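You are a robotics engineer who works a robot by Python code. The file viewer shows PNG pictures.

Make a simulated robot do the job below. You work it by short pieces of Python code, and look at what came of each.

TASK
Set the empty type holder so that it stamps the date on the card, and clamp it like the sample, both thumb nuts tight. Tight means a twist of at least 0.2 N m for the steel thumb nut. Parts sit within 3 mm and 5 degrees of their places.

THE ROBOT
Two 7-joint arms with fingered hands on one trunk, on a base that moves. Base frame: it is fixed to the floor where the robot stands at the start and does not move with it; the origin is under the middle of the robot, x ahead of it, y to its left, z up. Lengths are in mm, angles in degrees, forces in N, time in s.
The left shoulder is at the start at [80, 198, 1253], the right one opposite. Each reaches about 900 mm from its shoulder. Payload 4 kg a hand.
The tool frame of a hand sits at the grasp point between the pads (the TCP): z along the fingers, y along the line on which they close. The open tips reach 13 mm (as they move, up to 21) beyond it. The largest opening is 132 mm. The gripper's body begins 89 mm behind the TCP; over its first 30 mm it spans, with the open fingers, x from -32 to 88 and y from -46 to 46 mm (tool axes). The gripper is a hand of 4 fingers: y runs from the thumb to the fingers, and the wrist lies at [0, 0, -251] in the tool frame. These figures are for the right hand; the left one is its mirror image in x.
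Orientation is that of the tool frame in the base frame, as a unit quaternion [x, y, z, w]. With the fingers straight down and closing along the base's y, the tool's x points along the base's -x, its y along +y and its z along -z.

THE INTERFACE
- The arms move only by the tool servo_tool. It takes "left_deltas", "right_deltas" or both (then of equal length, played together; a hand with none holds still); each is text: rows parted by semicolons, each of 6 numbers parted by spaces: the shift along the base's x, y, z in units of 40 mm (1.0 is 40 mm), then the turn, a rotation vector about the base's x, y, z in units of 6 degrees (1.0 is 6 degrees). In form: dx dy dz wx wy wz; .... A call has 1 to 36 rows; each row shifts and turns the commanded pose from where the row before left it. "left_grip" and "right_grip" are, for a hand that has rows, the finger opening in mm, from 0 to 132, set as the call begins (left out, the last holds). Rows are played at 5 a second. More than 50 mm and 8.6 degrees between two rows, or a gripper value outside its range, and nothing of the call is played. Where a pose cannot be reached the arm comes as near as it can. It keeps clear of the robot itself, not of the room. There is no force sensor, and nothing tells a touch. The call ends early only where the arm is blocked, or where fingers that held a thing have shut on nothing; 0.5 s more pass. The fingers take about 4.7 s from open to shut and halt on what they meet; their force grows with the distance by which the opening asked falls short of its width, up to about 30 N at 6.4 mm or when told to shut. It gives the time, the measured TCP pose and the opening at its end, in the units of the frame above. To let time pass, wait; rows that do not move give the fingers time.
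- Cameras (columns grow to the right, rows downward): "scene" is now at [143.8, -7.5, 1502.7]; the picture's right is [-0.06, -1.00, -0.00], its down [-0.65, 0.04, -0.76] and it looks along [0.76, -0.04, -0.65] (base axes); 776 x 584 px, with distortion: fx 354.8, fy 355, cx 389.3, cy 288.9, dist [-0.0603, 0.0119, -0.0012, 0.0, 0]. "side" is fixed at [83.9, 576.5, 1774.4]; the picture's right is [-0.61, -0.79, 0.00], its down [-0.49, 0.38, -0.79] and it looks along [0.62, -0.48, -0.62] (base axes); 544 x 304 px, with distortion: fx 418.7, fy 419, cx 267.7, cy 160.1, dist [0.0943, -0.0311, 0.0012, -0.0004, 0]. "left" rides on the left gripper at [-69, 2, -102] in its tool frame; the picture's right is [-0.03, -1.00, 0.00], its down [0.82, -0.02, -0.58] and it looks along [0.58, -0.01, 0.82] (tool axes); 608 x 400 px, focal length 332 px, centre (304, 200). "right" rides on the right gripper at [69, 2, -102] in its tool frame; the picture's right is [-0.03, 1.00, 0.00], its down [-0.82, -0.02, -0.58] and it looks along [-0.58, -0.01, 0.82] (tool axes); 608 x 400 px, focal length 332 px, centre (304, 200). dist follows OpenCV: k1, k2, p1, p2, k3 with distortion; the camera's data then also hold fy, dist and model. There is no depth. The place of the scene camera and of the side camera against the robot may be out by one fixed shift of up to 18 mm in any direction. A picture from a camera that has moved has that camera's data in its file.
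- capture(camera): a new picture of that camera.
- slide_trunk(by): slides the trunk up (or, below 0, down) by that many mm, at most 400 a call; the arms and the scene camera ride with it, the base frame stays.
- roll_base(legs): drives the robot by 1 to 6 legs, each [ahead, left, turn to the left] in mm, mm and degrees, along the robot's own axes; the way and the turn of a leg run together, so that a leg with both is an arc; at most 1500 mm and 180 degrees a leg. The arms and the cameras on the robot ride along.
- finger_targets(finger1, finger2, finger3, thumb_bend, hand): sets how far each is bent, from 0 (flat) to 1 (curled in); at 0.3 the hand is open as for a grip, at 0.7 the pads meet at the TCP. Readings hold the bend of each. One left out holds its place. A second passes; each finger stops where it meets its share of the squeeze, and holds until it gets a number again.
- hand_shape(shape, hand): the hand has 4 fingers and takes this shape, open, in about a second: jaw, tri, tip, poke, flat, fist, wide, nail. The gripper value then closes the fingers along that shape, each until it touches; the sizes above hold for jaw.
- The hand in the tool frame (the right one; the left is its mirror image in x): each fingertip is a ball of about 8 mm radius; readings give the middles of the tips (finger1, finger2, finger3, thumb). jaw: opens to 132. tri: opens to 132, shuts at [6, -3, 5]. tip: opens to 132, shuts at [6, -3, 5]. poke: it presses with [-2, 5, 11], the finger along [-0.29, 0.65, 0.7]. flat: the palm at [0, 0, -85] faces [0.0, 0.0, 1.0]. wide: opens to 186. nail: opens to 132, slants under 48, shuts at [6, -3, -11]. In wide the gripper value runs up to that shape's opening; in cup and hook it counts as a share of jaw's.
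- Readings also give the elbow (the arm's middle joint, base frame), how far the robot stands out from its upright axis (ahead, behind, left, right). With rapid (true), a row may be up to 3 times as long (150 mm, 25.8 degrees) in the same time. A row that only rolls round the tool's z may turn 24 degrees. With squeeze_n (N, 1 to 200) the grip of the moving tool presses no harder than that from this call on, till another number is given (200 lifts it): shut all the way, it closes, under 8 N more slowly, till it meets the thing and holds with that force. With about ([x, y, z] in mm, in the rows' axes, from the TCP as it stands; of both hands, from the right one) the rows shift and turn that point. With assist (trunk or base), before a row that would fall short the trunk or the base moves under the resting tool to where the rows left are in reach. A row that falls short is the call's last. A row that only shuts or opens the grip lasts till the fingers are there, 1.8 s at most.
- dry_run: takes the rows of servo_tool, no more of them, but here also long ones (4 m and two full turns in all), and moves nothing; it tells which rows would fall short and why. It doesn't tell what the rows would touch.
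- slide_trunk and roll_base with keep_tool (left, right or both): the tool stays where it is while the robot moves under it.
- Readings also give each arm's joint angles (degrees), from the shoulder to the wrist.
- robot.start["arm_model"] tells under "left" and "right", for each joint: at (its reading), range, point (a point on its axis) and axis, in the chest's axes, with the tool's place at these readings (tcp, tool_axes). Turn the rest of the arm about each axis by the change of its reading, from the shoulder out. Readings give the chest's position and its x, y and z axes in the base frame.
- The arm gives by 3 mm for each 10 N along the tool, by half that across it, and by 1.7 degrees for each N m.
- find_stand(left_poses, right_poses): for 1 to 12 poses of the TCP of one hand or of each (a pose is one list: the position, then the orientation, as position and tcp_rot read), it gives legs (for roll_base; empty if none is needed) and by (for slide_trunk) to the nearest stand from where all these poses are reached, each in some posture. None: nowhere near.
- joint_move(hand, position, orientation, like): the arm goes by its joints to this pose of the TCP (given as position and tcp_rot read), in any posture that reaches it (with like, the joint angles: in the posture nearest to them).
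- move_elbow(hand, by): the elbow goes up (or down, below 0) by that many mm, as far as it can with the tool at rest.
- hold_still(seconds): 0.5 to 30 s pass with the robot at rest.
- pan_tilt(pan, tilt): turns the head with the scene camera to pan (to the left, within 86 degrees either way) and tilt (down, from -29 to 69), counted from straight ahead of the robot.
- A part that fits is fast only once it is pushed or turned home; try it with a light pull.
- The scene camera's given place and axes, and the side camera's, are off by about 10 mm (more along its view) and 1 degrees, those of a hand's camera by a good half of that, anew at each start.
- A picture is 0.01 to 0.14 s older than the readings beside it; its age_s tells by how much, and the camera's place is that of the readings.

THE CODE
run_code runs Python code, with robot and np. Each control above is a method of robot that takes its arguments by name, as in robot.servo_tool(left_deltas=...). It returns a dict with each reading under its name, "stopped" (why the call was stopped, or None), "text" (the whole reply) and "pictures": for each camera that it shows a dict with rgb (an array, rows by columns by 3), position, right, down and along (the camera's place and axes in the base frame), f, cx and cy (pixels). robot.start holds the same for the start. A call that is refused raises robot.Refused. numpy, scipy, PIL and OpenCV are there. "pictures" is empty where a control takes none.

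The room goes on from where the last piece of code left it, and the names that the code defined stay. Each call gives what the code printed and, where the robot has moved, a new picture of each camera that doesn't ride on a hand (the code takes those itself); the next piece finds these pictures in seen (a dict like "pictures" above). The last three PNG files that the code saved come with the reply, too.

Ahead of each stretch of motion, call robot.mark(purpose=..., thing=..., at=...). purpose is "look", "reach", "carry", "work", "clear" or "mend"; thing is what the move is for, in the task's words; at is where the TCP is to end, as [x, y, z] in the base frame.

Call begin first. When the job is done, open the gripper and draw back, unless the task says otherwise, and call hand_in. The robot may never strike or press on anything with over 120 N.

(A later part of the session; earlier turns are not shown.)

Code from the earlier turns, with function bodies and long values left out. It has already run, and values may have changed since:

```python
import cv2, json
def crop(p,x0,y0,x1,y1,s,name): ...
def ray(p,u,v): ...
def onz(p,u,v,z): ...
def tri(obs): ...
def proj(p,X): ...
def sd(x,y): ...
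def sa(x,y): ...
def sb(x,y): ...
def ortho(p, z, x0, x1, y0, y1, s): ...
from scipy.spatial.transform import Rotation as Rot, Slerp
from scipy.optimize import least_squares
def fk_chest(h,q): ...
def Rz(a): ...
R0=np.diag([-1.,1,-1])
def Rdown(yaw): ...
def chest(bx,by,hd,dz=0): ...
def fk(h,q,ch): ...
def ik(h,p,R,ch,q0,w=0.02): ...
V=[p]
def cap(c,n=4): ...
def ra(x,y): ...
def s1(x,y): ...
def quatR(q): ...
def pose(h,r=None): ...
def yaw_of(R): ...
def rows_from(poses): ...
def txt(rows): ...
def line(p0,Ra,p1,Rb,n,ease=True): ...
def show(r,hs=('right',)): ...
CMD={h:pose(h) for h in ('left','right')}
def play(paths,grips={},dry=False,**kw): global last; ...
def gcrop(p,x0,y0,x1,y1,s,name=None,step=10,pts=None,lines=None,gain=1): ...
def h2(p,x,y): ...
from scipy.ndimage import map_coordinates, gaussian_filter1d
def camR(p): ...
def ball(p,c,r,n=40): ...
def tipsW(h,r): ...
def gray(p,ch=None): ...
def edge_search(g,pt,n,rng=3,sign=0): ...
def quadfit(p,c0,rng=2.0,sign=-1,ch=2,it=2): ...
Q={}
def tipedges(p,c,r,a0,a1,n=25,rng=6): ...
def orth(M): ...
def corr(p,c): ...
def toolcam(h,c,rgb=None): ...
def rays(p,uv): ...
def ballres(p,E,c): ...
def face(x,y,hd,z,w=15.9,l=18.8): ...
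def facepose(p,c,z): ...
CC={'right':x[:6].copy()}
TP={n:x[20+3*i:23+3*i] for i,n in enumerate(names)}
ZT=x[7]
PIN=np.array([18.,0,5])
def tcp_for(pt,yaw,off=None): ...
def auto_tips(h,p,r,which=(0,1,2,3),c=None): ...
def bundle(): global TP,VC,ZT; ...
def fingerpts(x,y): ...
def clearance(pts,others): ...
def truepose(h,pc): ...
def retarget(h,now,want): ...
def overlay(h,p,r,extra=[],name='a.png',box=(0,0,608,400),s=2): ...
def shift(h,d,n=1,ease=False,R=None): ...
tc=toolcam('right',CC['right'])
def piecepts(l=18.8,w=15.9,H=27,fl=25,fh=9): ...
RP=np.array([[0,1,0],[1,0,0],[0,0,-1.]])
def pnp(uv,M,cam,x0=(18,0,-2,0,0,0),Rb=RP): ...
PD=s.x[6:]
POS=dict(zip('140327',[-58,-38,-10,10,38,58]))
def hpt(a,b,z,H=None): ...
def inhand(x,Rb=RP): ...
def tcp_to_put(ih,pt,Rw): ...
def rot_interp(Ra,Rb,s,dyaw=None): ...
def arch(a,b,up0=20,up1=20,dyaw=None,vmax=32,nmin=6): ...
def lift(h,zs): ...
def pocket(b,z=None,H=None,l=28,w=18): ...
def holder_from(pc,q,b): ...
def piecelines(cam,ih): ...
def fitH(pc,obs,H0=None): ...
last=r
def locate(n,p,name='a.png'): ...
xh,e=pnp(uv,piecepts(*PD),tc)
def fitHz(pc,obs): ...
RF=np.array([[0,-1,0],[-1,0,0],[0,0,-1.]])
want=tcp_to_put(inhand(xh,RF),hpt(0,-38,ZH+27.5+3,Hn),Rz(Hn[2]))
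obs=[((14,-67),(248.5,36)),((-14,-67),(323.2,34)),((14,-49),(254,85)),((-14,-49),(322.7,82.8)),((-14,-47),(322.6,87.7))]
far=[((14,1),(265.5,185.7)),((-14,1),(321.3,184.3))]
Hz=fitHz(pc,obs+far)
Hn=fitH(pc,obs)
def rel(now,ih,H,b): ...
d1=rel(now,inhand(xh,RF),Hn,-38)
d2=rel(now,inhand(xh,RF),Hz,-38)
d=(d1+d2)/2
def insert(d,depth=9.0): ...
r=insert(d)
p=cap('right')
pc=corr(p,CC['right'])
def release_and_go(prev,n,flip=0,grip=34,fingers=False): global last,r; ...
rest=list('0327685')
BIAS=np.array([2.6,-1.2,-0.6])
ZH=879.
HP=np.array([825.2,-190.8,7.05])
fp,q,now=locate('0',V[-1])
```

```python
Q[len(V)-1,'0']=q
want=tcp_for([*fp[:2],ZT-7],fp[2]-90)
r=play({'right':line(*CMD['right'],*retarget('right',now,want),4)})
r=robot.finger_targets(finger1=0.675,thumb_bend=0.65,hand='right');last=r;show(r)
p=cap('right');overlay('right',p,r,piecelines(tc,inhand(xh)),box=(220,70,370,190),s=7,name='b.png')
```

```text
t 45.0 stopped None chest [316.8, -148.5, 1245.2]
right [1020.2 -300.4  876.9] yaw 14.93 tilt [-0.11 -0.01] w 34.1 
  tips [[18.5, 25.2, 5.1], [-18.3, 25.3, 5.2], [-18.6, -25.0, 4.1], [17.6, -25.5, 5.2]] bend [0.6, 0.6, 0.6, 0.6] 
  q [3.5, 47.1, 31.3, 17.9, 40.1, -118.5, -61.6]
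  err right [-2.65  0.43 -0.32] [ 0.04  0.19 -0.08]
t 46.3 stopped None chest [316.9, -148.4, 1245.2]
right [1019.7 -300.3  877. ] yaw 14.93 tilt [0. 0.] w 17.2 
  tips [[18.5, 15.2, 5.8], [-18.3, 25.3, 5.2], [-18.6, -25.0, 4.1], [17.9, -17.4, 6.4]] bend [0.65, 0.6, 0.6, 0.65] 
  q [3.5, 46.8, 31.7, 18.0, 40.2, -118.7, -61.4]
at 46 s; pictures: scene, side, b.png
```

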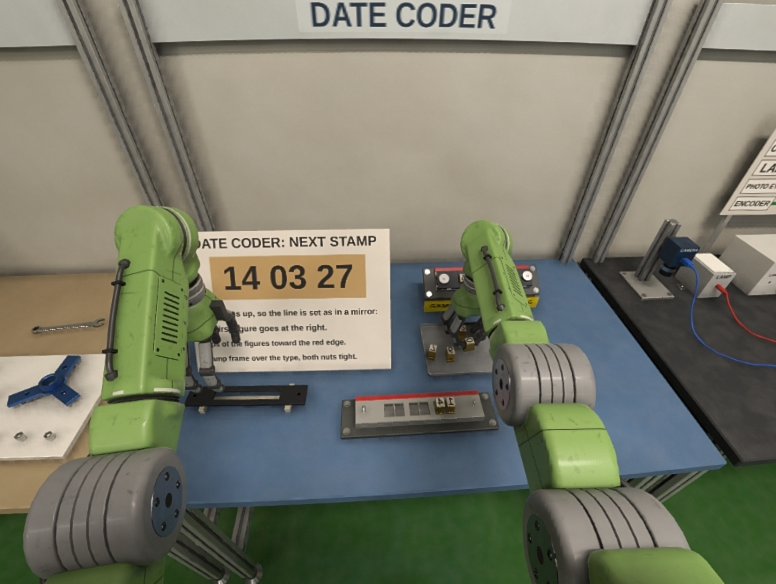

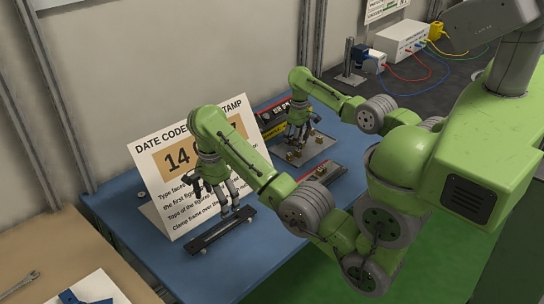

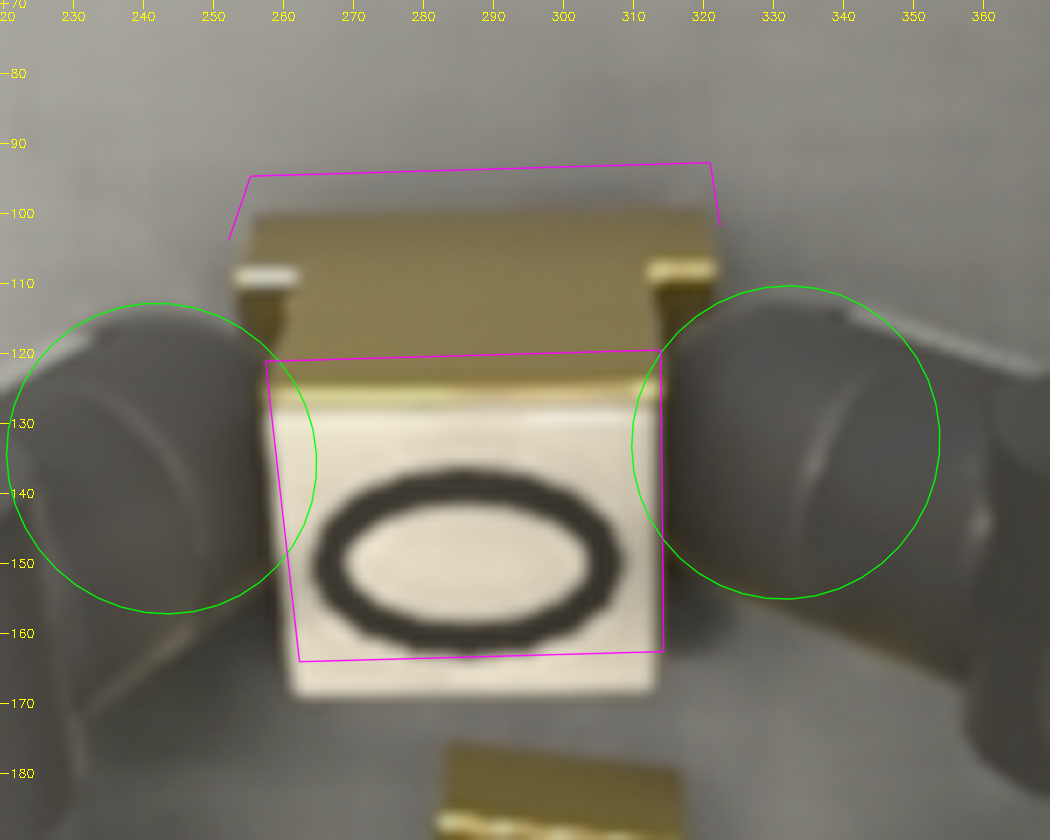

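```python
r=robot.finger_targets(finger1=0.70,thumb_bend=0.662,hand='right');last=r;show(r)
uv=np.array([(314.2,125.5),(313,168.6),(261,169.6),(257.3,126.5),(256,100.3),(320.3,99.3),(252.7,109),(322,108)])
xh,e=pnp(uv,piecepts(*PD),tc);print(xh,e)
def edgefit(p,cam,segs,x0,posef,prior,rngs=(4,2,1.5)):
    G=[gray(p,c) for c in range(3)];x=np.array(x0,float)
    for rng in rngs:
        M=[];N=[];E=[]
        for a,b in segs:
            pts=np.linspace(a,b,9);u=proj(cam,posef(x,pts));d=u[-1]-u[0];d/=np.linalg.norm(d);n=np.array([d[1],-d[0]])
            t=np.arange(-rng-1,rng+1.01,.2)
            for m,uu in zip(pts,u):
                dd=0
                for g in G:
                    pr=np.mean([map_coordinates(g,[uu[1]+t*n[1]+k*d[1],uu[0]+t*n[0]+k*d[0]],order=1,mode='nearest') for k in (-1,0,1)],0)
                    dd=dd+gaussian_filter1d(pr,3,order=1,mode='nearest')**2
                k=5+np.argmax(dd[5:-5])
                if np.sqrt(dd[k])*5>4: M.append(m);N.append(n);E.append(uu+t[k]*n)
        M,N,E=map(np.array,(M,N,E))
        s=least_squares(lambda y:np.r_[((proj(cam,posef(y,M))-E)*N).sum(1)/.5,prior(y)],x,loss='soft_l1');x=s.x
    return x,E
def piecefit(p,x0):
    l,w,H,fl,fh=PD;l/=2;w/=2;fl/=2
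    segs=[((l,w*.7,0),(l,-w*.8,0)),((-l,w*.7,0),(-l,-w*.8,0)),((-l*.8,-w,0),(l*.8,-w,0)),((-fl*.8,w,-H),(fl*.8,w,-H)),
          ((fl,w,-H+2),(fl,w,fh-H-1)),((-fl,w,-H+2),(-fl,w,fh-H-1))]
    pf=lambda x,M:M@inhand(x)[1].T+x[:3]
    x0=np.array(x0)
    x,E=edgefit(p,tc,segs,x0,pf,lambda y:(y-x0)/np.array([5,5,1,5,3,5]));print('in hand',x);return x,E
xh,E=piecefit(cap('right'),xh)
def carry(n,Rb=RP,hov=5,dyaw=None):
    global r,p,pc,xh
    t=tcp_to_put(inhand(xh,Rb),hpt(0,POS[n],ZH+27.5+hov),Rz(HP[2]));t=(t[0]+BIAS,t[1])
    top=(t[0]+[0,0,26-hov],t[1])
    ps=lift('right',[6,18,33]);ps+=arch(ps[-1],top,45,30,dyaw);ps+=[(t[0]+[0,0,(26-hov)*s],t[1]) for s in (.55,.2,0)]
    robot.mark(purpose="carry",thing="type figure %s to its pocket"%n,at=(t[0]-[0,0,hov+9]).round().tolist())
    d=play({'right':ps},dry=True);assert 'every row is in reach' in d['text']
    r=play({'right':ps})
    p=cap('right');pc=corr(p,CC['right']);xh,E=piecefit(p,xh)
    gcrop(p,220,0,380,200,6,'b.png',gain=1.2,lines=piecelines(tc,inhand(xh)))
carry('0',hov=6)
```

```text
t 47.2 stopped None chest [316.5, -148.4, 1245.2]
right [1020.6 -298.9  877.3] yaw 14.93 tilt [-0.11 -0.01] w 15.8 
  tips [[18.5, 17.5, 8.6], [-18.3, 25.3, 5.2], [-18.6, -25.0, 4.1], [18.3, -12.5, 4.7]] bend [0.63, 0.6, 0.6, 0.66] 
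  q [3.5, 47.0, 31.5, 17.8, 40.3, -118.7, -61.4]
[17.07 -1.05 -3.18 -0.01 -0.72  0.26] 0.32291806633132586
in hand [16.66 -0.32 -3.23 -4.57 -0.17 -4.91]
every row is in reach
right fingertips at the last pose, as now bent (base frame): [[844.0, -198.0, 900.0], [852.0, -234.0, 902.0], [802.0, -236.0, 906.0], [814.0, -200.0, 906.0]]
t 51.8 stopped None chest [316.1, -148.1, 1249.9]
right [ 825.8 -217.4  908.9] yaw -87.81 tilt [-4.93 -0.34] w 15.9 
  tips [[18.1, 19.7, 8.2], [-18.3, 25.3, 5.2], [-18.6, -25.0, 4.1], [18.3, -12.5, 4.7]] bend [0.63, 0.6, 0.6, 0.66] 
  q [-8.7, -9.5, 92.0, 26.0, 62.1, -149.1, 74.9]
  err right [-3.91  1.18  0.23] [-0.13  0.37  0.05]
in hand [17.13  1.32 -3.51  0.63 -0.07 -3.21]
at 52 s; pictures: scene, side, b.png
```

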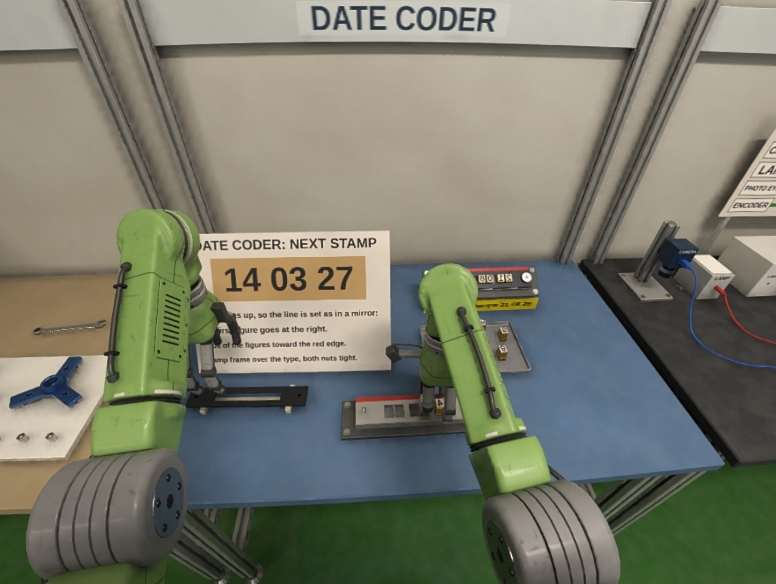

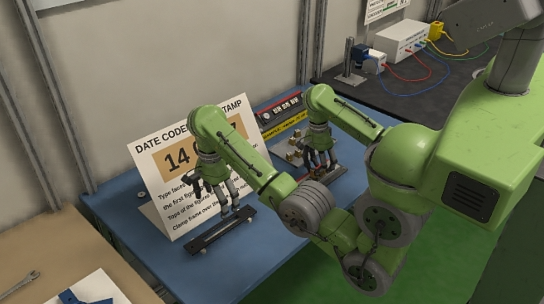

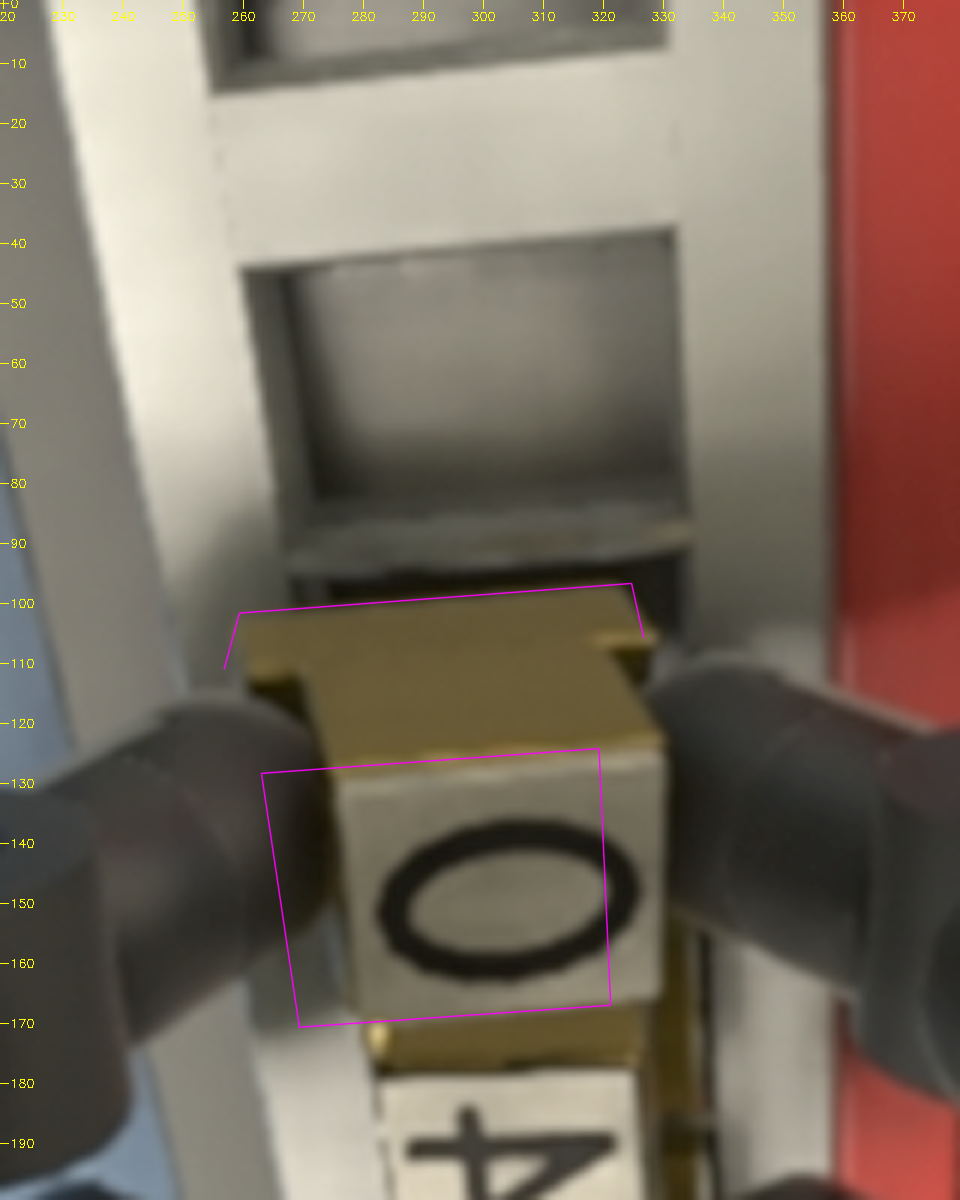

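```python
uv=np.array([(330.5,123),(329.7,166),(279.5,170),(274.5,128),(259.5,102.5),(324,97),(260.3,111.5),(329.5,105.3)])
xh,e=pnp(uv,piecepts(*PD),tc);print(xh,e)
obs=[((-14,19),(259,44)),((14,19),(332.5,37.3)),((-14,29),(254.5,15.7)),((14,29),(330.8,7.3)),((-14,-1),(267.5,96)),((14,-1),(335,90.7))]
Hz=fitHz(pc,obs);Hn=fitH(pc,obs);now=truepose('right',pc);rel(now,inhand(xh),Hn,-10)
want=tcp_to_put(inhand(xh),hpt(0,-10,ZH+27.5+2.5,Hn),Rz(Hn[2]))
r=play({'right':line(*CMD['right'],*retarget('right',now,want),4)})
p=cap('right');pc=corr(p,CC['right'])
gcrop(p,220,0,380,200,6,'b.png',gain=1.2,lines=piecelines(tc,inhand(xh)))
```

```text
[17.01  4.91 -2.68  8.84 -0.54 -1.04] 0.39952749040449587
H [ 826.42 -190.56    7.14  878.29] rms 0.3152014454237408
H [ 826.48 -190.44    7.14] rms 0.3833924953192534
bottom rel [-3.7   0.55  5.44] rot [-0.04 13.65 -3.86]
t 53.0 stopped None chest [315.7, -148.4, 1250.0]
right [ 825.2 -218.1  907.3] yaw -83.98 tilt [8.58 1.5 ] w 15.9 
  tips [[18.1, 19.7, 8.2], [-18.3, 25.3, 5.2], [-18.6, -25.0, 4.1], [18.3, -12.5, 4.7]] bend [0.63, 0.6, 0.6, 0.66] 
  q [-9.8, -25.4, 88.7, 52.5, 50.2, -136.3, 61.6]
  err right [-3.65  1.32  2.16] [-0.17  0.32 -0.04]
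at 53 s; pictures: scene, side, b.png
```

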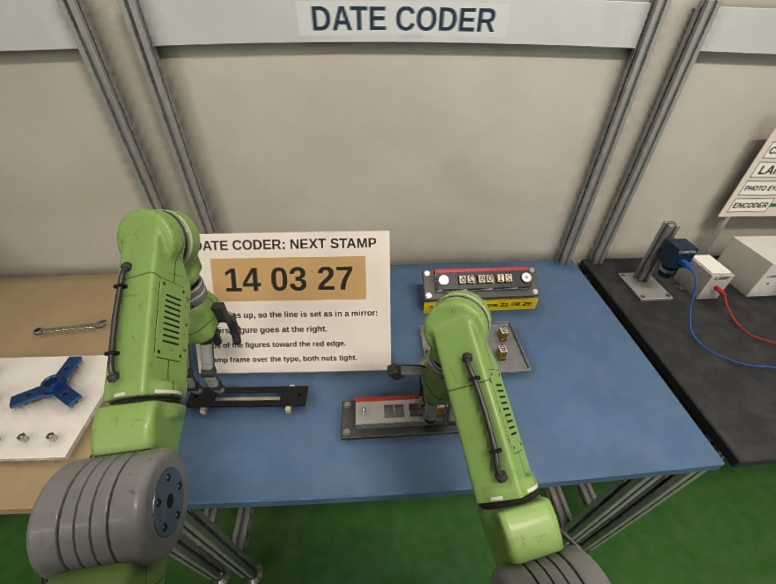

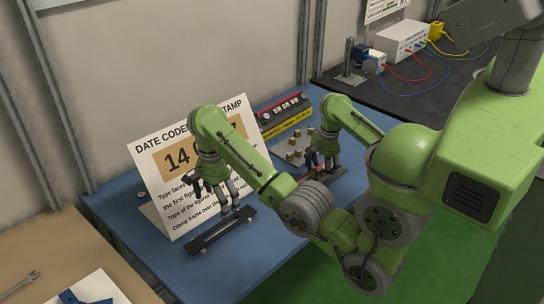

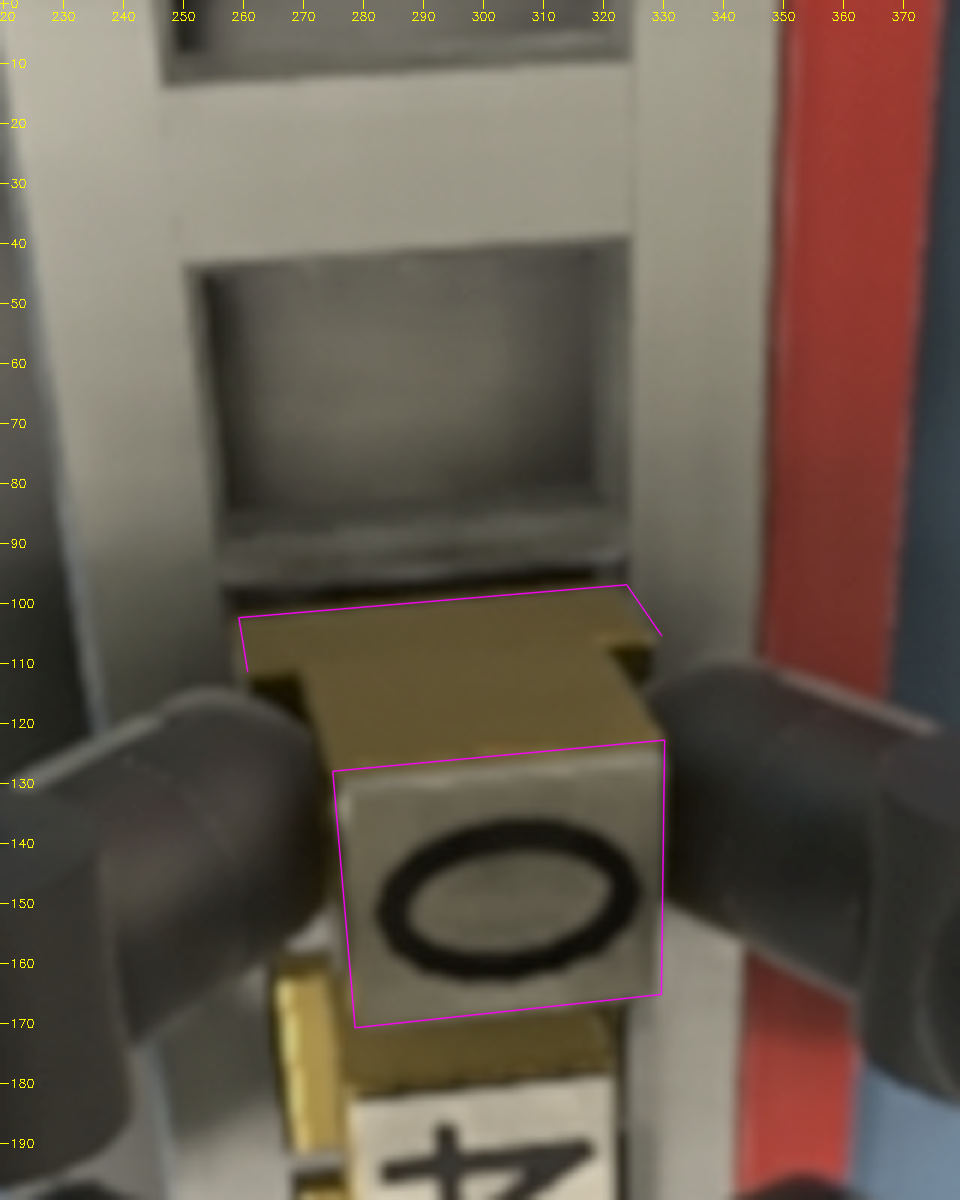

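```python
obs=[((-14,19),(250.3,43.5)),((14,19),(324.7,38.8)),((-14,29),(246.3,14)),((14,29),(324.3,9.6)),((-14,-1),(256,97)),((14,-1),(324,92))]
Hz=fitHz(pc,obs);now=truepose('right',pc);d=rel(now,inhand(xh),Hz,-10)
assert np.abs(d[:2]).max()<1.5
r=insert(d,8.6)
p=cap('right');pc=corr(p,CC['right'])
gcrop(p,220,40,380,260,5,'b.png',gain=1.2,lines=piecelines(tc,inhand(xh)))
```

```text
H [ 825.98 -192.05    7.03  878.63] rms 0.413731667420287
bottom rel [-0.04  0.31  4.53] rot [0.02 0.08 0.02]
t 54.8 stopped None chest [316.0, -148.3, 1250.0]
right [ 825.8 -218.6  894.2] yaw -84.15 tilt [8.58 1.49] w 15.9 
  tips [[18.1, 19.7, 8.2], [-18.3, 25.3, 5.2], [-18.6, -25.0, 4.1], [18.3, -12.5, 4.7]] bend [0.63, 0.6, 0.6, 0.66] 
  q [-9.7, -24.2, 83.7, 56.2, 50.1, -136.1, 61.5]
  err right [-3.13  1.12  2.19] [-0.16  0.32 -0.2 ]
at 55 s; pictures: scene, side, b.png
```

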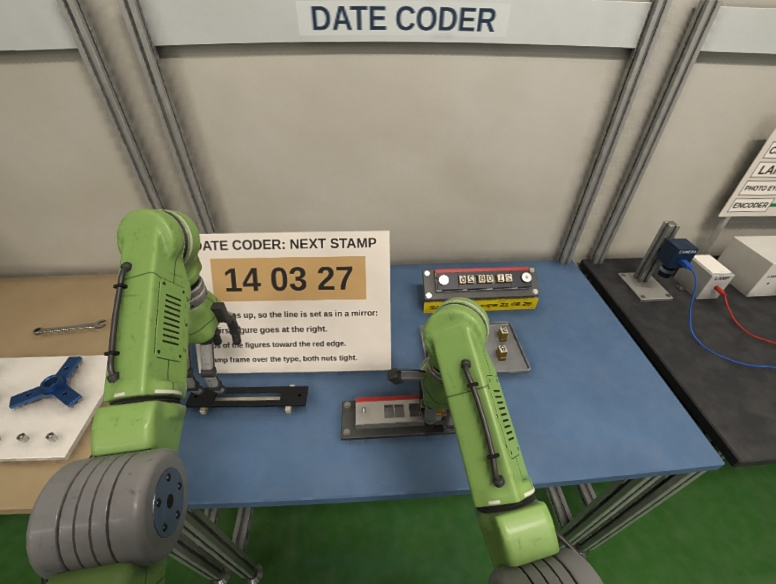

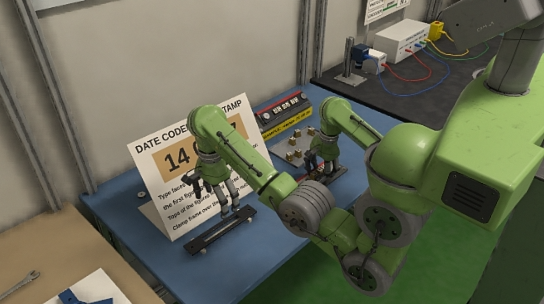

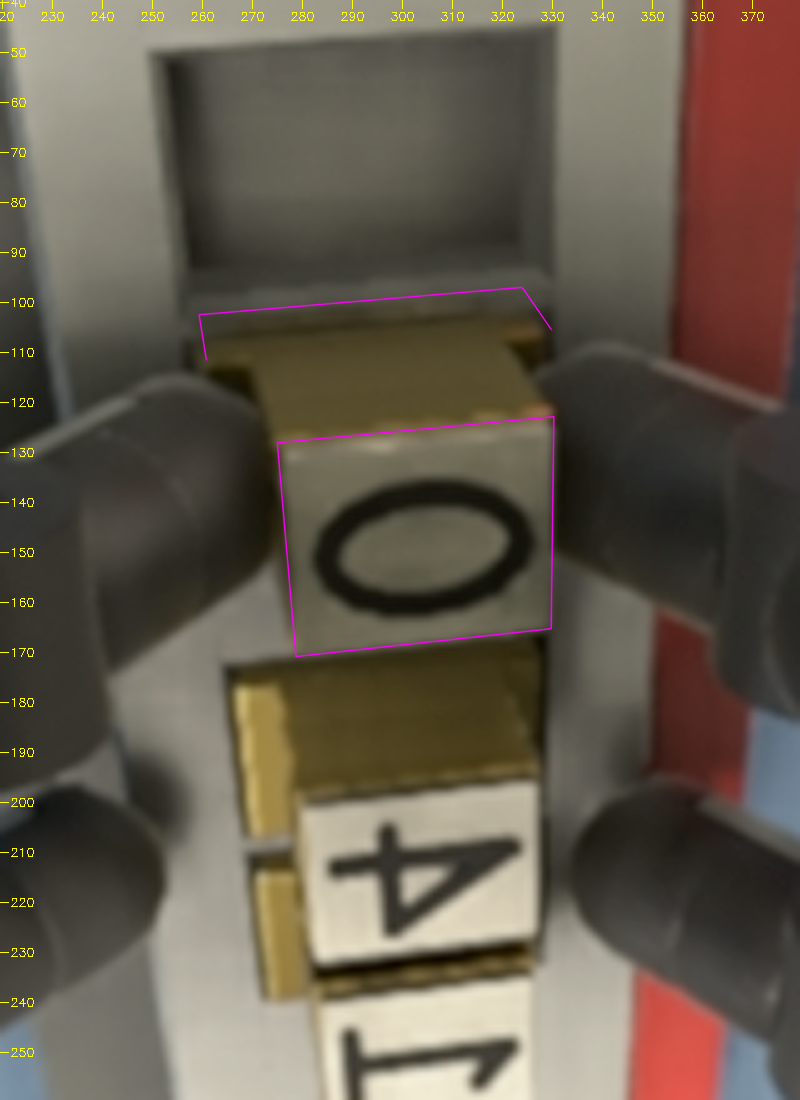

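```python
rest.remove('0')
t=tcp_for([*TP['3'][:2],ZT+18],TP['3'][2]-90)
ps=lift('right',[8,24]);ps+=arch(ps[-1],(t[0]+BIAS,t[1]),20,35);ps+=[(t[0]+BIAS-[0,0,25],t[1])]
d=play({'right':ps},dry=True)
assert 'every row is in reach' in d['text']
release_and_go('0','3',grip=33,fingers=True)
fp,q,now=locate('3',V[-1])
```

```text
right hand would fall short: row 14, 15, 16 (row 14: the arm is stretched; short by 11.0 mm and 2.0 degrees; no clear posture reaches the last pose from here; it does with the base 100.0 mm ahead and 0.0 to the left; it does with the tool turned by [15.0, -26.0, 0.0] degrees about the base axes; with assist the robot looks for a place from which the rows are in reach)
right fingertips at the last pose, as now bent (base frame): [[1073.0, -324.0, 869.0], [1109.0, -327.0, 872.0], [1097.0, -376.0, 872.0], [1065.0, -354.0, 873.0]]
Traceback (most recent call last):
  File "code38", line 6, in <module>
    assert 'every row is in reach' in d['text']
           ^^^^^^^^^^^^^^^^^^^^^^^^^^^^^^^^^^^^
AssertionError
at 55 s; pictures: scene, side
```

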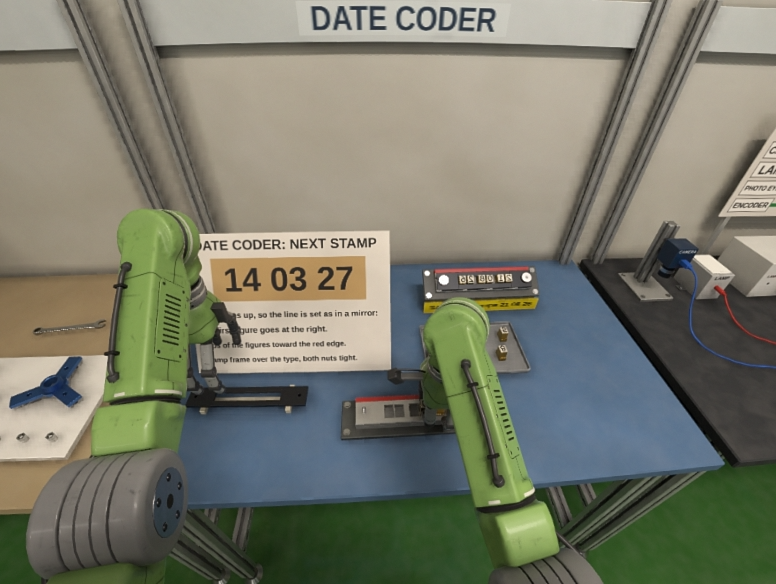

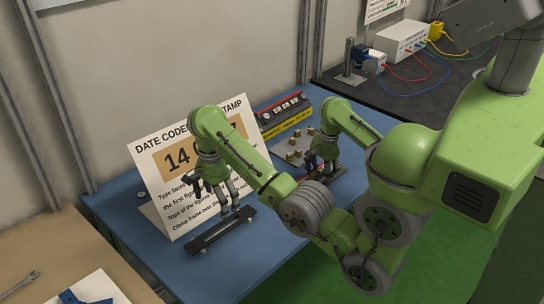

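```python
def Ry(a): return Rot.from_euler('y',a,degrees=True).as_matrix()
def Rx(a): return Rot.from_euler('x',a,degrees=True).as_matrix()
LEAN=0
def tcp_for(pt,yaw,off=None):
    R=Rz(yaw)@Ry(-LEAN)@R0;return np.array(pt,float)-R@(PIN if off is None else np.array(off)),R
LEAN=10;BIAS=np.array([2.8,-1.0,-1.0])
t=tcp_for([*TP['3'][:2],ZT+18],TP['3'][2]-90)
ps=lift('right',[8,24]);ps+=arch(ps[-1],(t[0]+BIAS,t[1]),20,35);ps+=[(t[0]+BIAS-[0,0,25],t[1])]
d=play({'right':ps},dry=True)
assert 'every row is in reach' in d['text']
release_and_go('0','3',grip=33,fingers=True)
fp,q,now=locate('3',V[-1])
```

```text
every row is in reach
right fingertips at the last pose, as now bent (base frame): [[1073.0, -324.0, 869.0], [1109.0, -327.0, 878.0], [1097.0, -375.0, 878.0], [1065.0, -354.0, 873.0]]
t 57.3 stopped None chest [315.7, -148.2, 1249.9]
right [ 826.5 -218.   917.3] yaw -84.15 tilt [8.58 1.49] w 32.6 
  tips [[18.2, 24.3, 4.9], [-17.5, 23.5, 5.7], [-18.6, -24.2, 5.6], [17.5, -23.9, 5.0]] bend [0.6, 0.6, 0.61, 0.6] 
  q [-9.7, -23.9, 88.2, 53.4, 52.8, -139.9, 64.1]
  err right [-2.43  1.72  1.29] [-0.16  0.32 -0.2 ]
t 61.3 stopped None chest [318.6, -147.5, 1249.5]
right [1085.  -346.1  903.3] yaw -14.06 tilt [ 9.57 -2.56] w 33.0 
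  tips [[18.1, 24.7, 5.1], [-17.5, 23.5, 5.7], [-18.6, -24.2, 5.6], [17.5, -23.9, 5.0]] bend [0.6, 0.6, 0.6, 0.6] 
  q [6.8, 59.6, 11.7, 26.8, 31.6, -107.1, -41.9]
  err right [-2.51  1.68 -1.12] [-0.14  0.08 -0.12]
3 seen [1070.64 -342.84   75.71] 18.678163335095455 15.959388356553116 was [1068.35 -342.71   76.04]
at 61 s; pictures: scene, side, c.png, b.png, a.png
```

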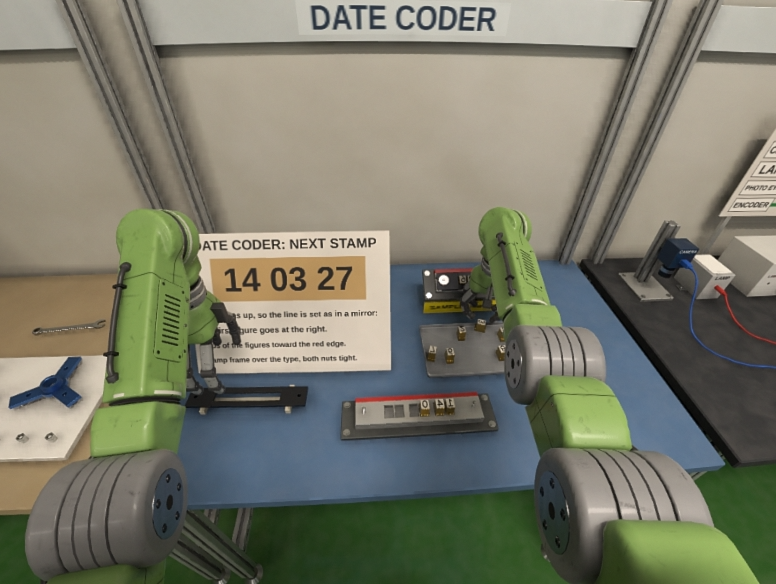

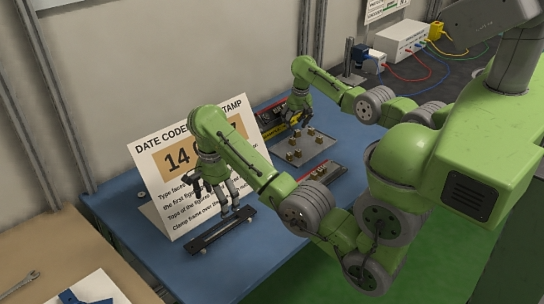

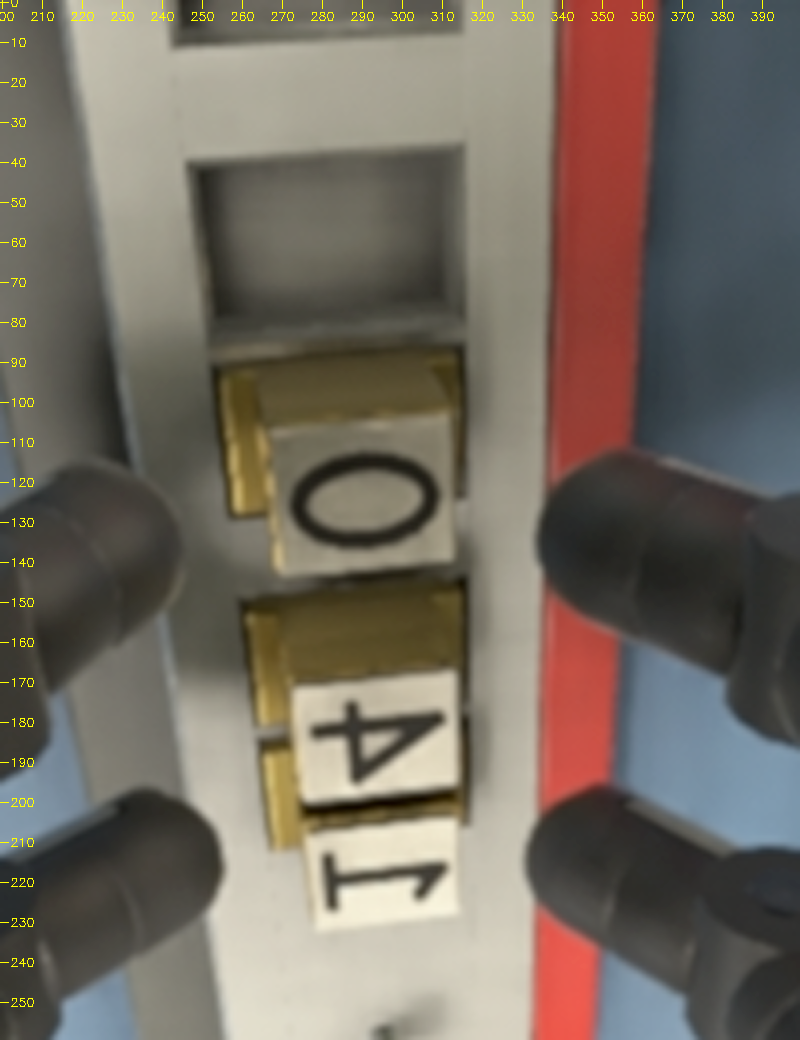

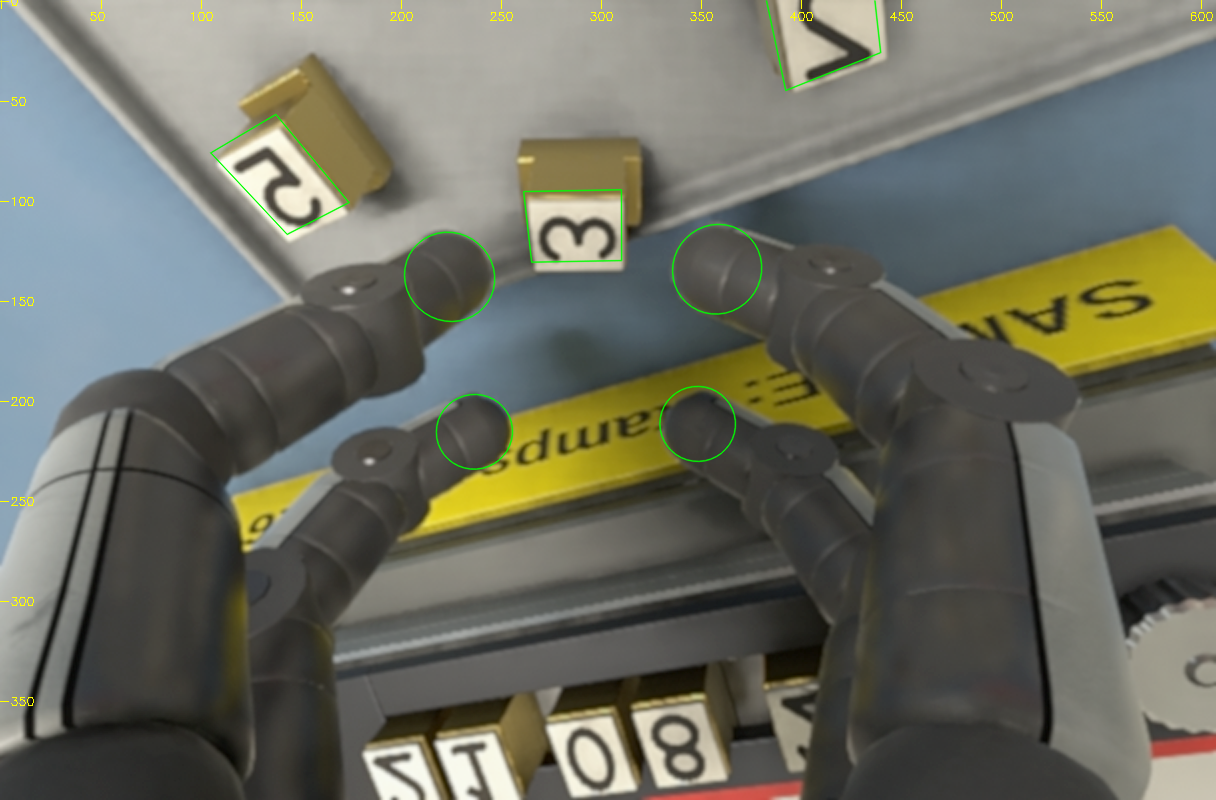

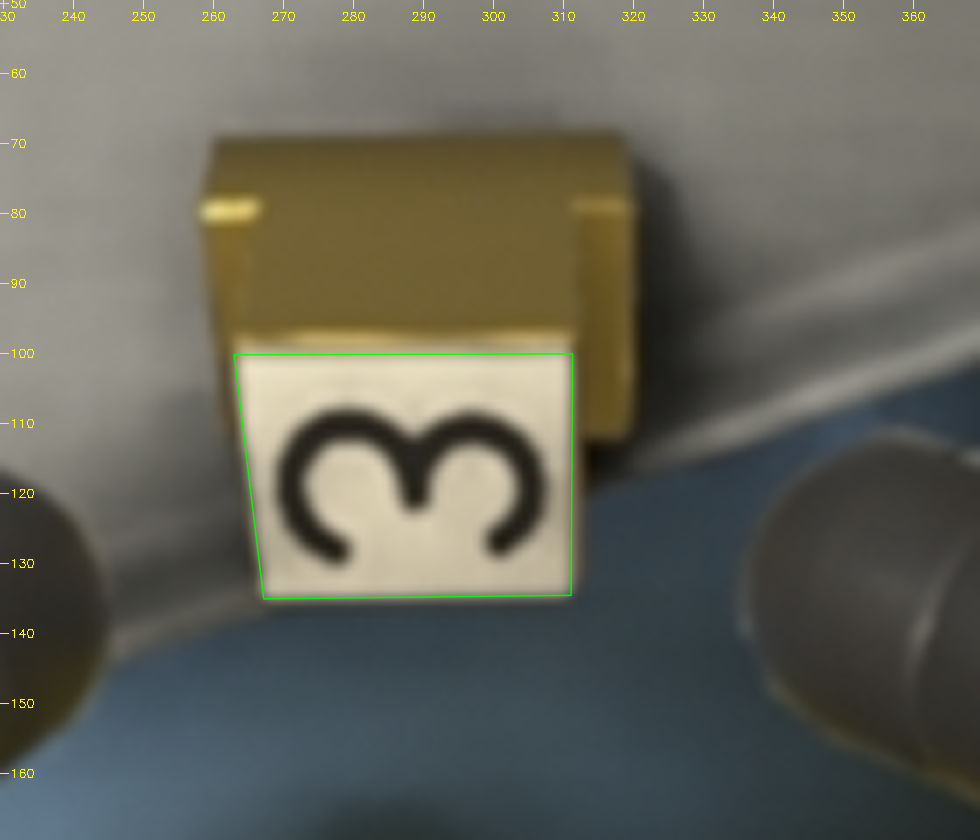

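```python
Q[len(V)-1,'3']=q
want=tcp_for([*fp[:2],ZT-7],fp[2]-90)
r=play({'right':line(*CMD['right'],*retarget('right',now,want),4)})
r=robot.finger_targets(finger1=0.675,thumb_bend=0.65,hand='right');last=r;show(r)
def piecefit(p,x0,coarse=True):
    l,w,H,fl,fh=PD;l/=2;w/=2;fl/=2
    segs=[((l,w*.7,0),(l,-w*.8,0)),((-l,w*.7,0),(-l,-w*.8,0)),((-l*.8,-w,0),(l*.8,-w,0)),((-fl*.8,w,-H),(fl*.8,w,-H)),
          ((fl,w,-H+2),(fl,w,fh-H-1)),((-fl,w,-H+2),(-fl,w,fh-H-1))]
    pf=lambda x,M:M@inhand(x)[1].T+x[:3]
    x0=np.array(x0,float)
    if coarse:
        im=cv2.GaussianBlur(p['rgb'].astype(np.float32),(0,0),1.0)
        gm=np.sqrt(np.sqrt((cv2.Sobel(im,-1,1,0)**2+cv2.Sobel(im,-1,0,1)**2).sum(2)))
        M=np.concatenate([np.linspace(a,b,9) for a,b in segs+[((-l*.8,w*.95,0),(l*.8,w*.95,0))]]);best=(-1,None)
        for dx in np.arange(-3,3.1,.5):
            for dy in np.arange(-3,7.1,.5):
                for ro in np.arange(-3,10,1.5):
                    x=x0+[dx,dy,0,ro,0,0];sc=map_coordinates(gm,proj(tc,pf(x,M)).T[::-1],order=1).mean()
                    if sc>best[0]:best=(sc,x)
        x0=best[1]
    x,E=edgefit(p,tc,segs,x0,pf,lambda y:(y-x0)/np.array([5,5,1,5,3,5]),rngs=(2,1.5));print('in hand',x);return x,E
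p=cap('right');xh,E=piecefit(p,[16.8,0,-2,0,10,0])
overlay('right',p,r,piecelines(tc,inhand(xh)),box=(220,70,370,190),s=7,name='b.png')
```

```text
t 62.4 stopped None chest [318.6, -147.6, 1249.5]
right [1088.1 -349.6  881.1] yaw -14.06 tilt [ 9.48 -2.43] w 33.0 
  tips [[18.1, 24.7, 5.1], [-17.5, 23.5, 5.7], [-18.6, -24.2, 5.6], [17.5, -23.9, 5.0]] bend [0.6, 0.6, 0.6, 0.6] 
  q [7.1, 62.8, 6.2, 24.7, 28.8, -101.1, -44.9]
  err right [-1.83  0.1   0.41] [-0.04  0.29  0.05]
t 63.7 stopped None chest [318.5, -147.5, 1249.5]
right [1087.7 -349.1  881. ] yaw -14.06 tilt [ 9.57 -2.56] w 16.9 
  tips [[18.1, 14.7, 6.5], [-17.5, 23.5, 5.7], [-18.6, -24.2, 5.6], [19.0, -18.3, 6.1]] bend [0.66, 0.6, 0.6, 0.65] 
  q [7.1, 62.4, 6.6, 24.9, 28.9, -101.3, -44.7]
in hand [18.6  -1.77 -2.34 -1.09 10.    0.78]
at 64 s; pictures: scene, side, b.png
```

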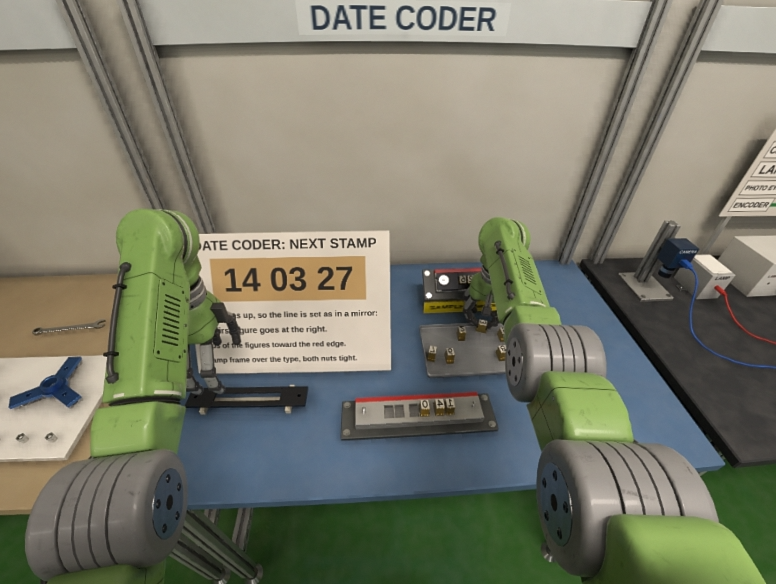

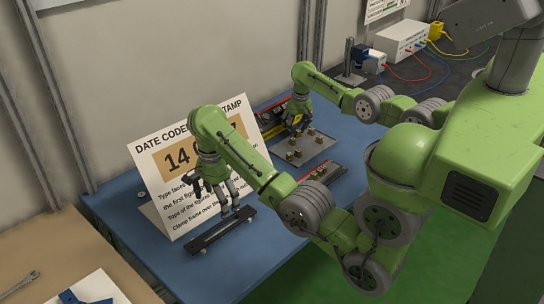

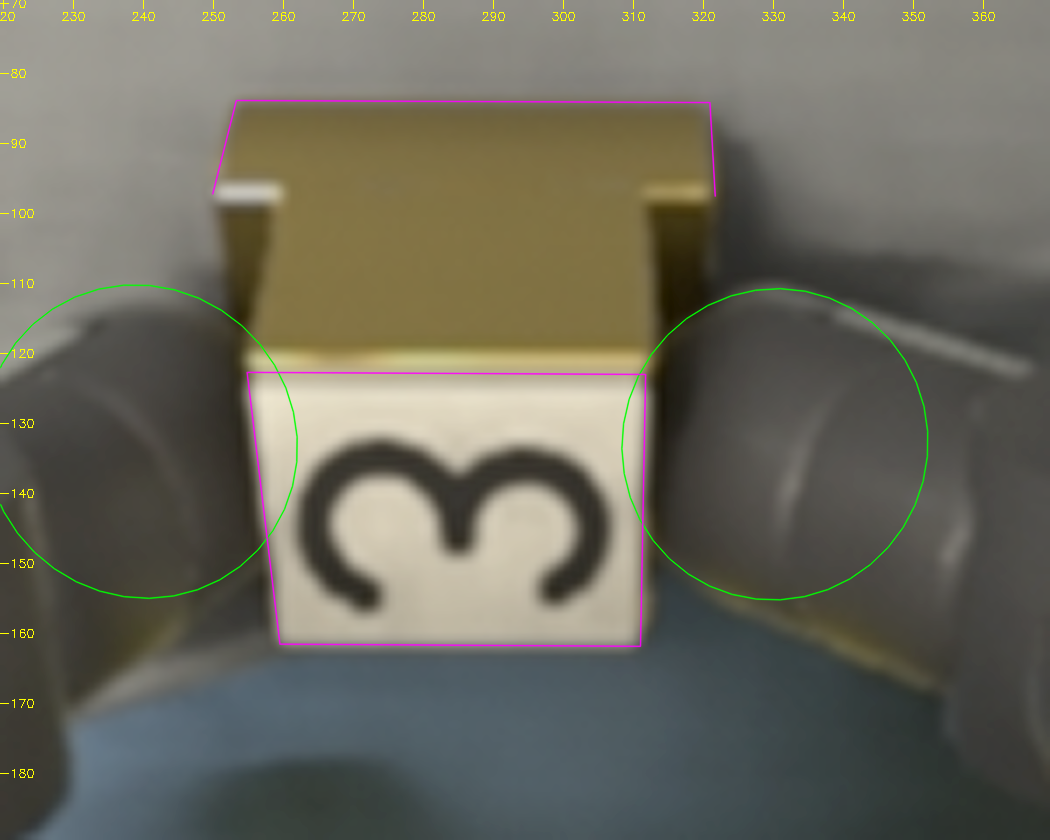

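```python
HP=np.array([825.8,-190.8,7.08]);BIAS=np.array([3.0,-1.0,-1.0])
carry('3',hov=5)
```

```text
every row is in reach
right fingertips at the last pose, as now bent (base frame): [[840.0, -180.0, 903.0], [855.0, -214.0, 910.0], [808.0, -220.0, 911.0], [808.0, -184.0, 903.0]]
t 68.7 stopped None chest [317.0, -146.7, 1257.4]
right [ 829.4 -199.8  911.5] yaw -82.10 tilt [  0.13 -10.11] w 16.0 
  tips [[18.4, 14.9, 6.0], [-17.5, 23.5, 5.7], [-18.6, -24.2, 5.6], [18.3, -16.2, 6.0]] bend [0.66, 0.6, 0.6, 0.66] 
  q [-16.7, -8.2, 86.9, 30.5, 50.3, -148.3, 72.4]
  err right [-2.47  0.38  0.11] [-0.1   0.1   0.02]
in hand [20.96 -1.01 -1.71 -0.44 11.31  0.92]
at 69 s; pictures: scene, side, b.png
```

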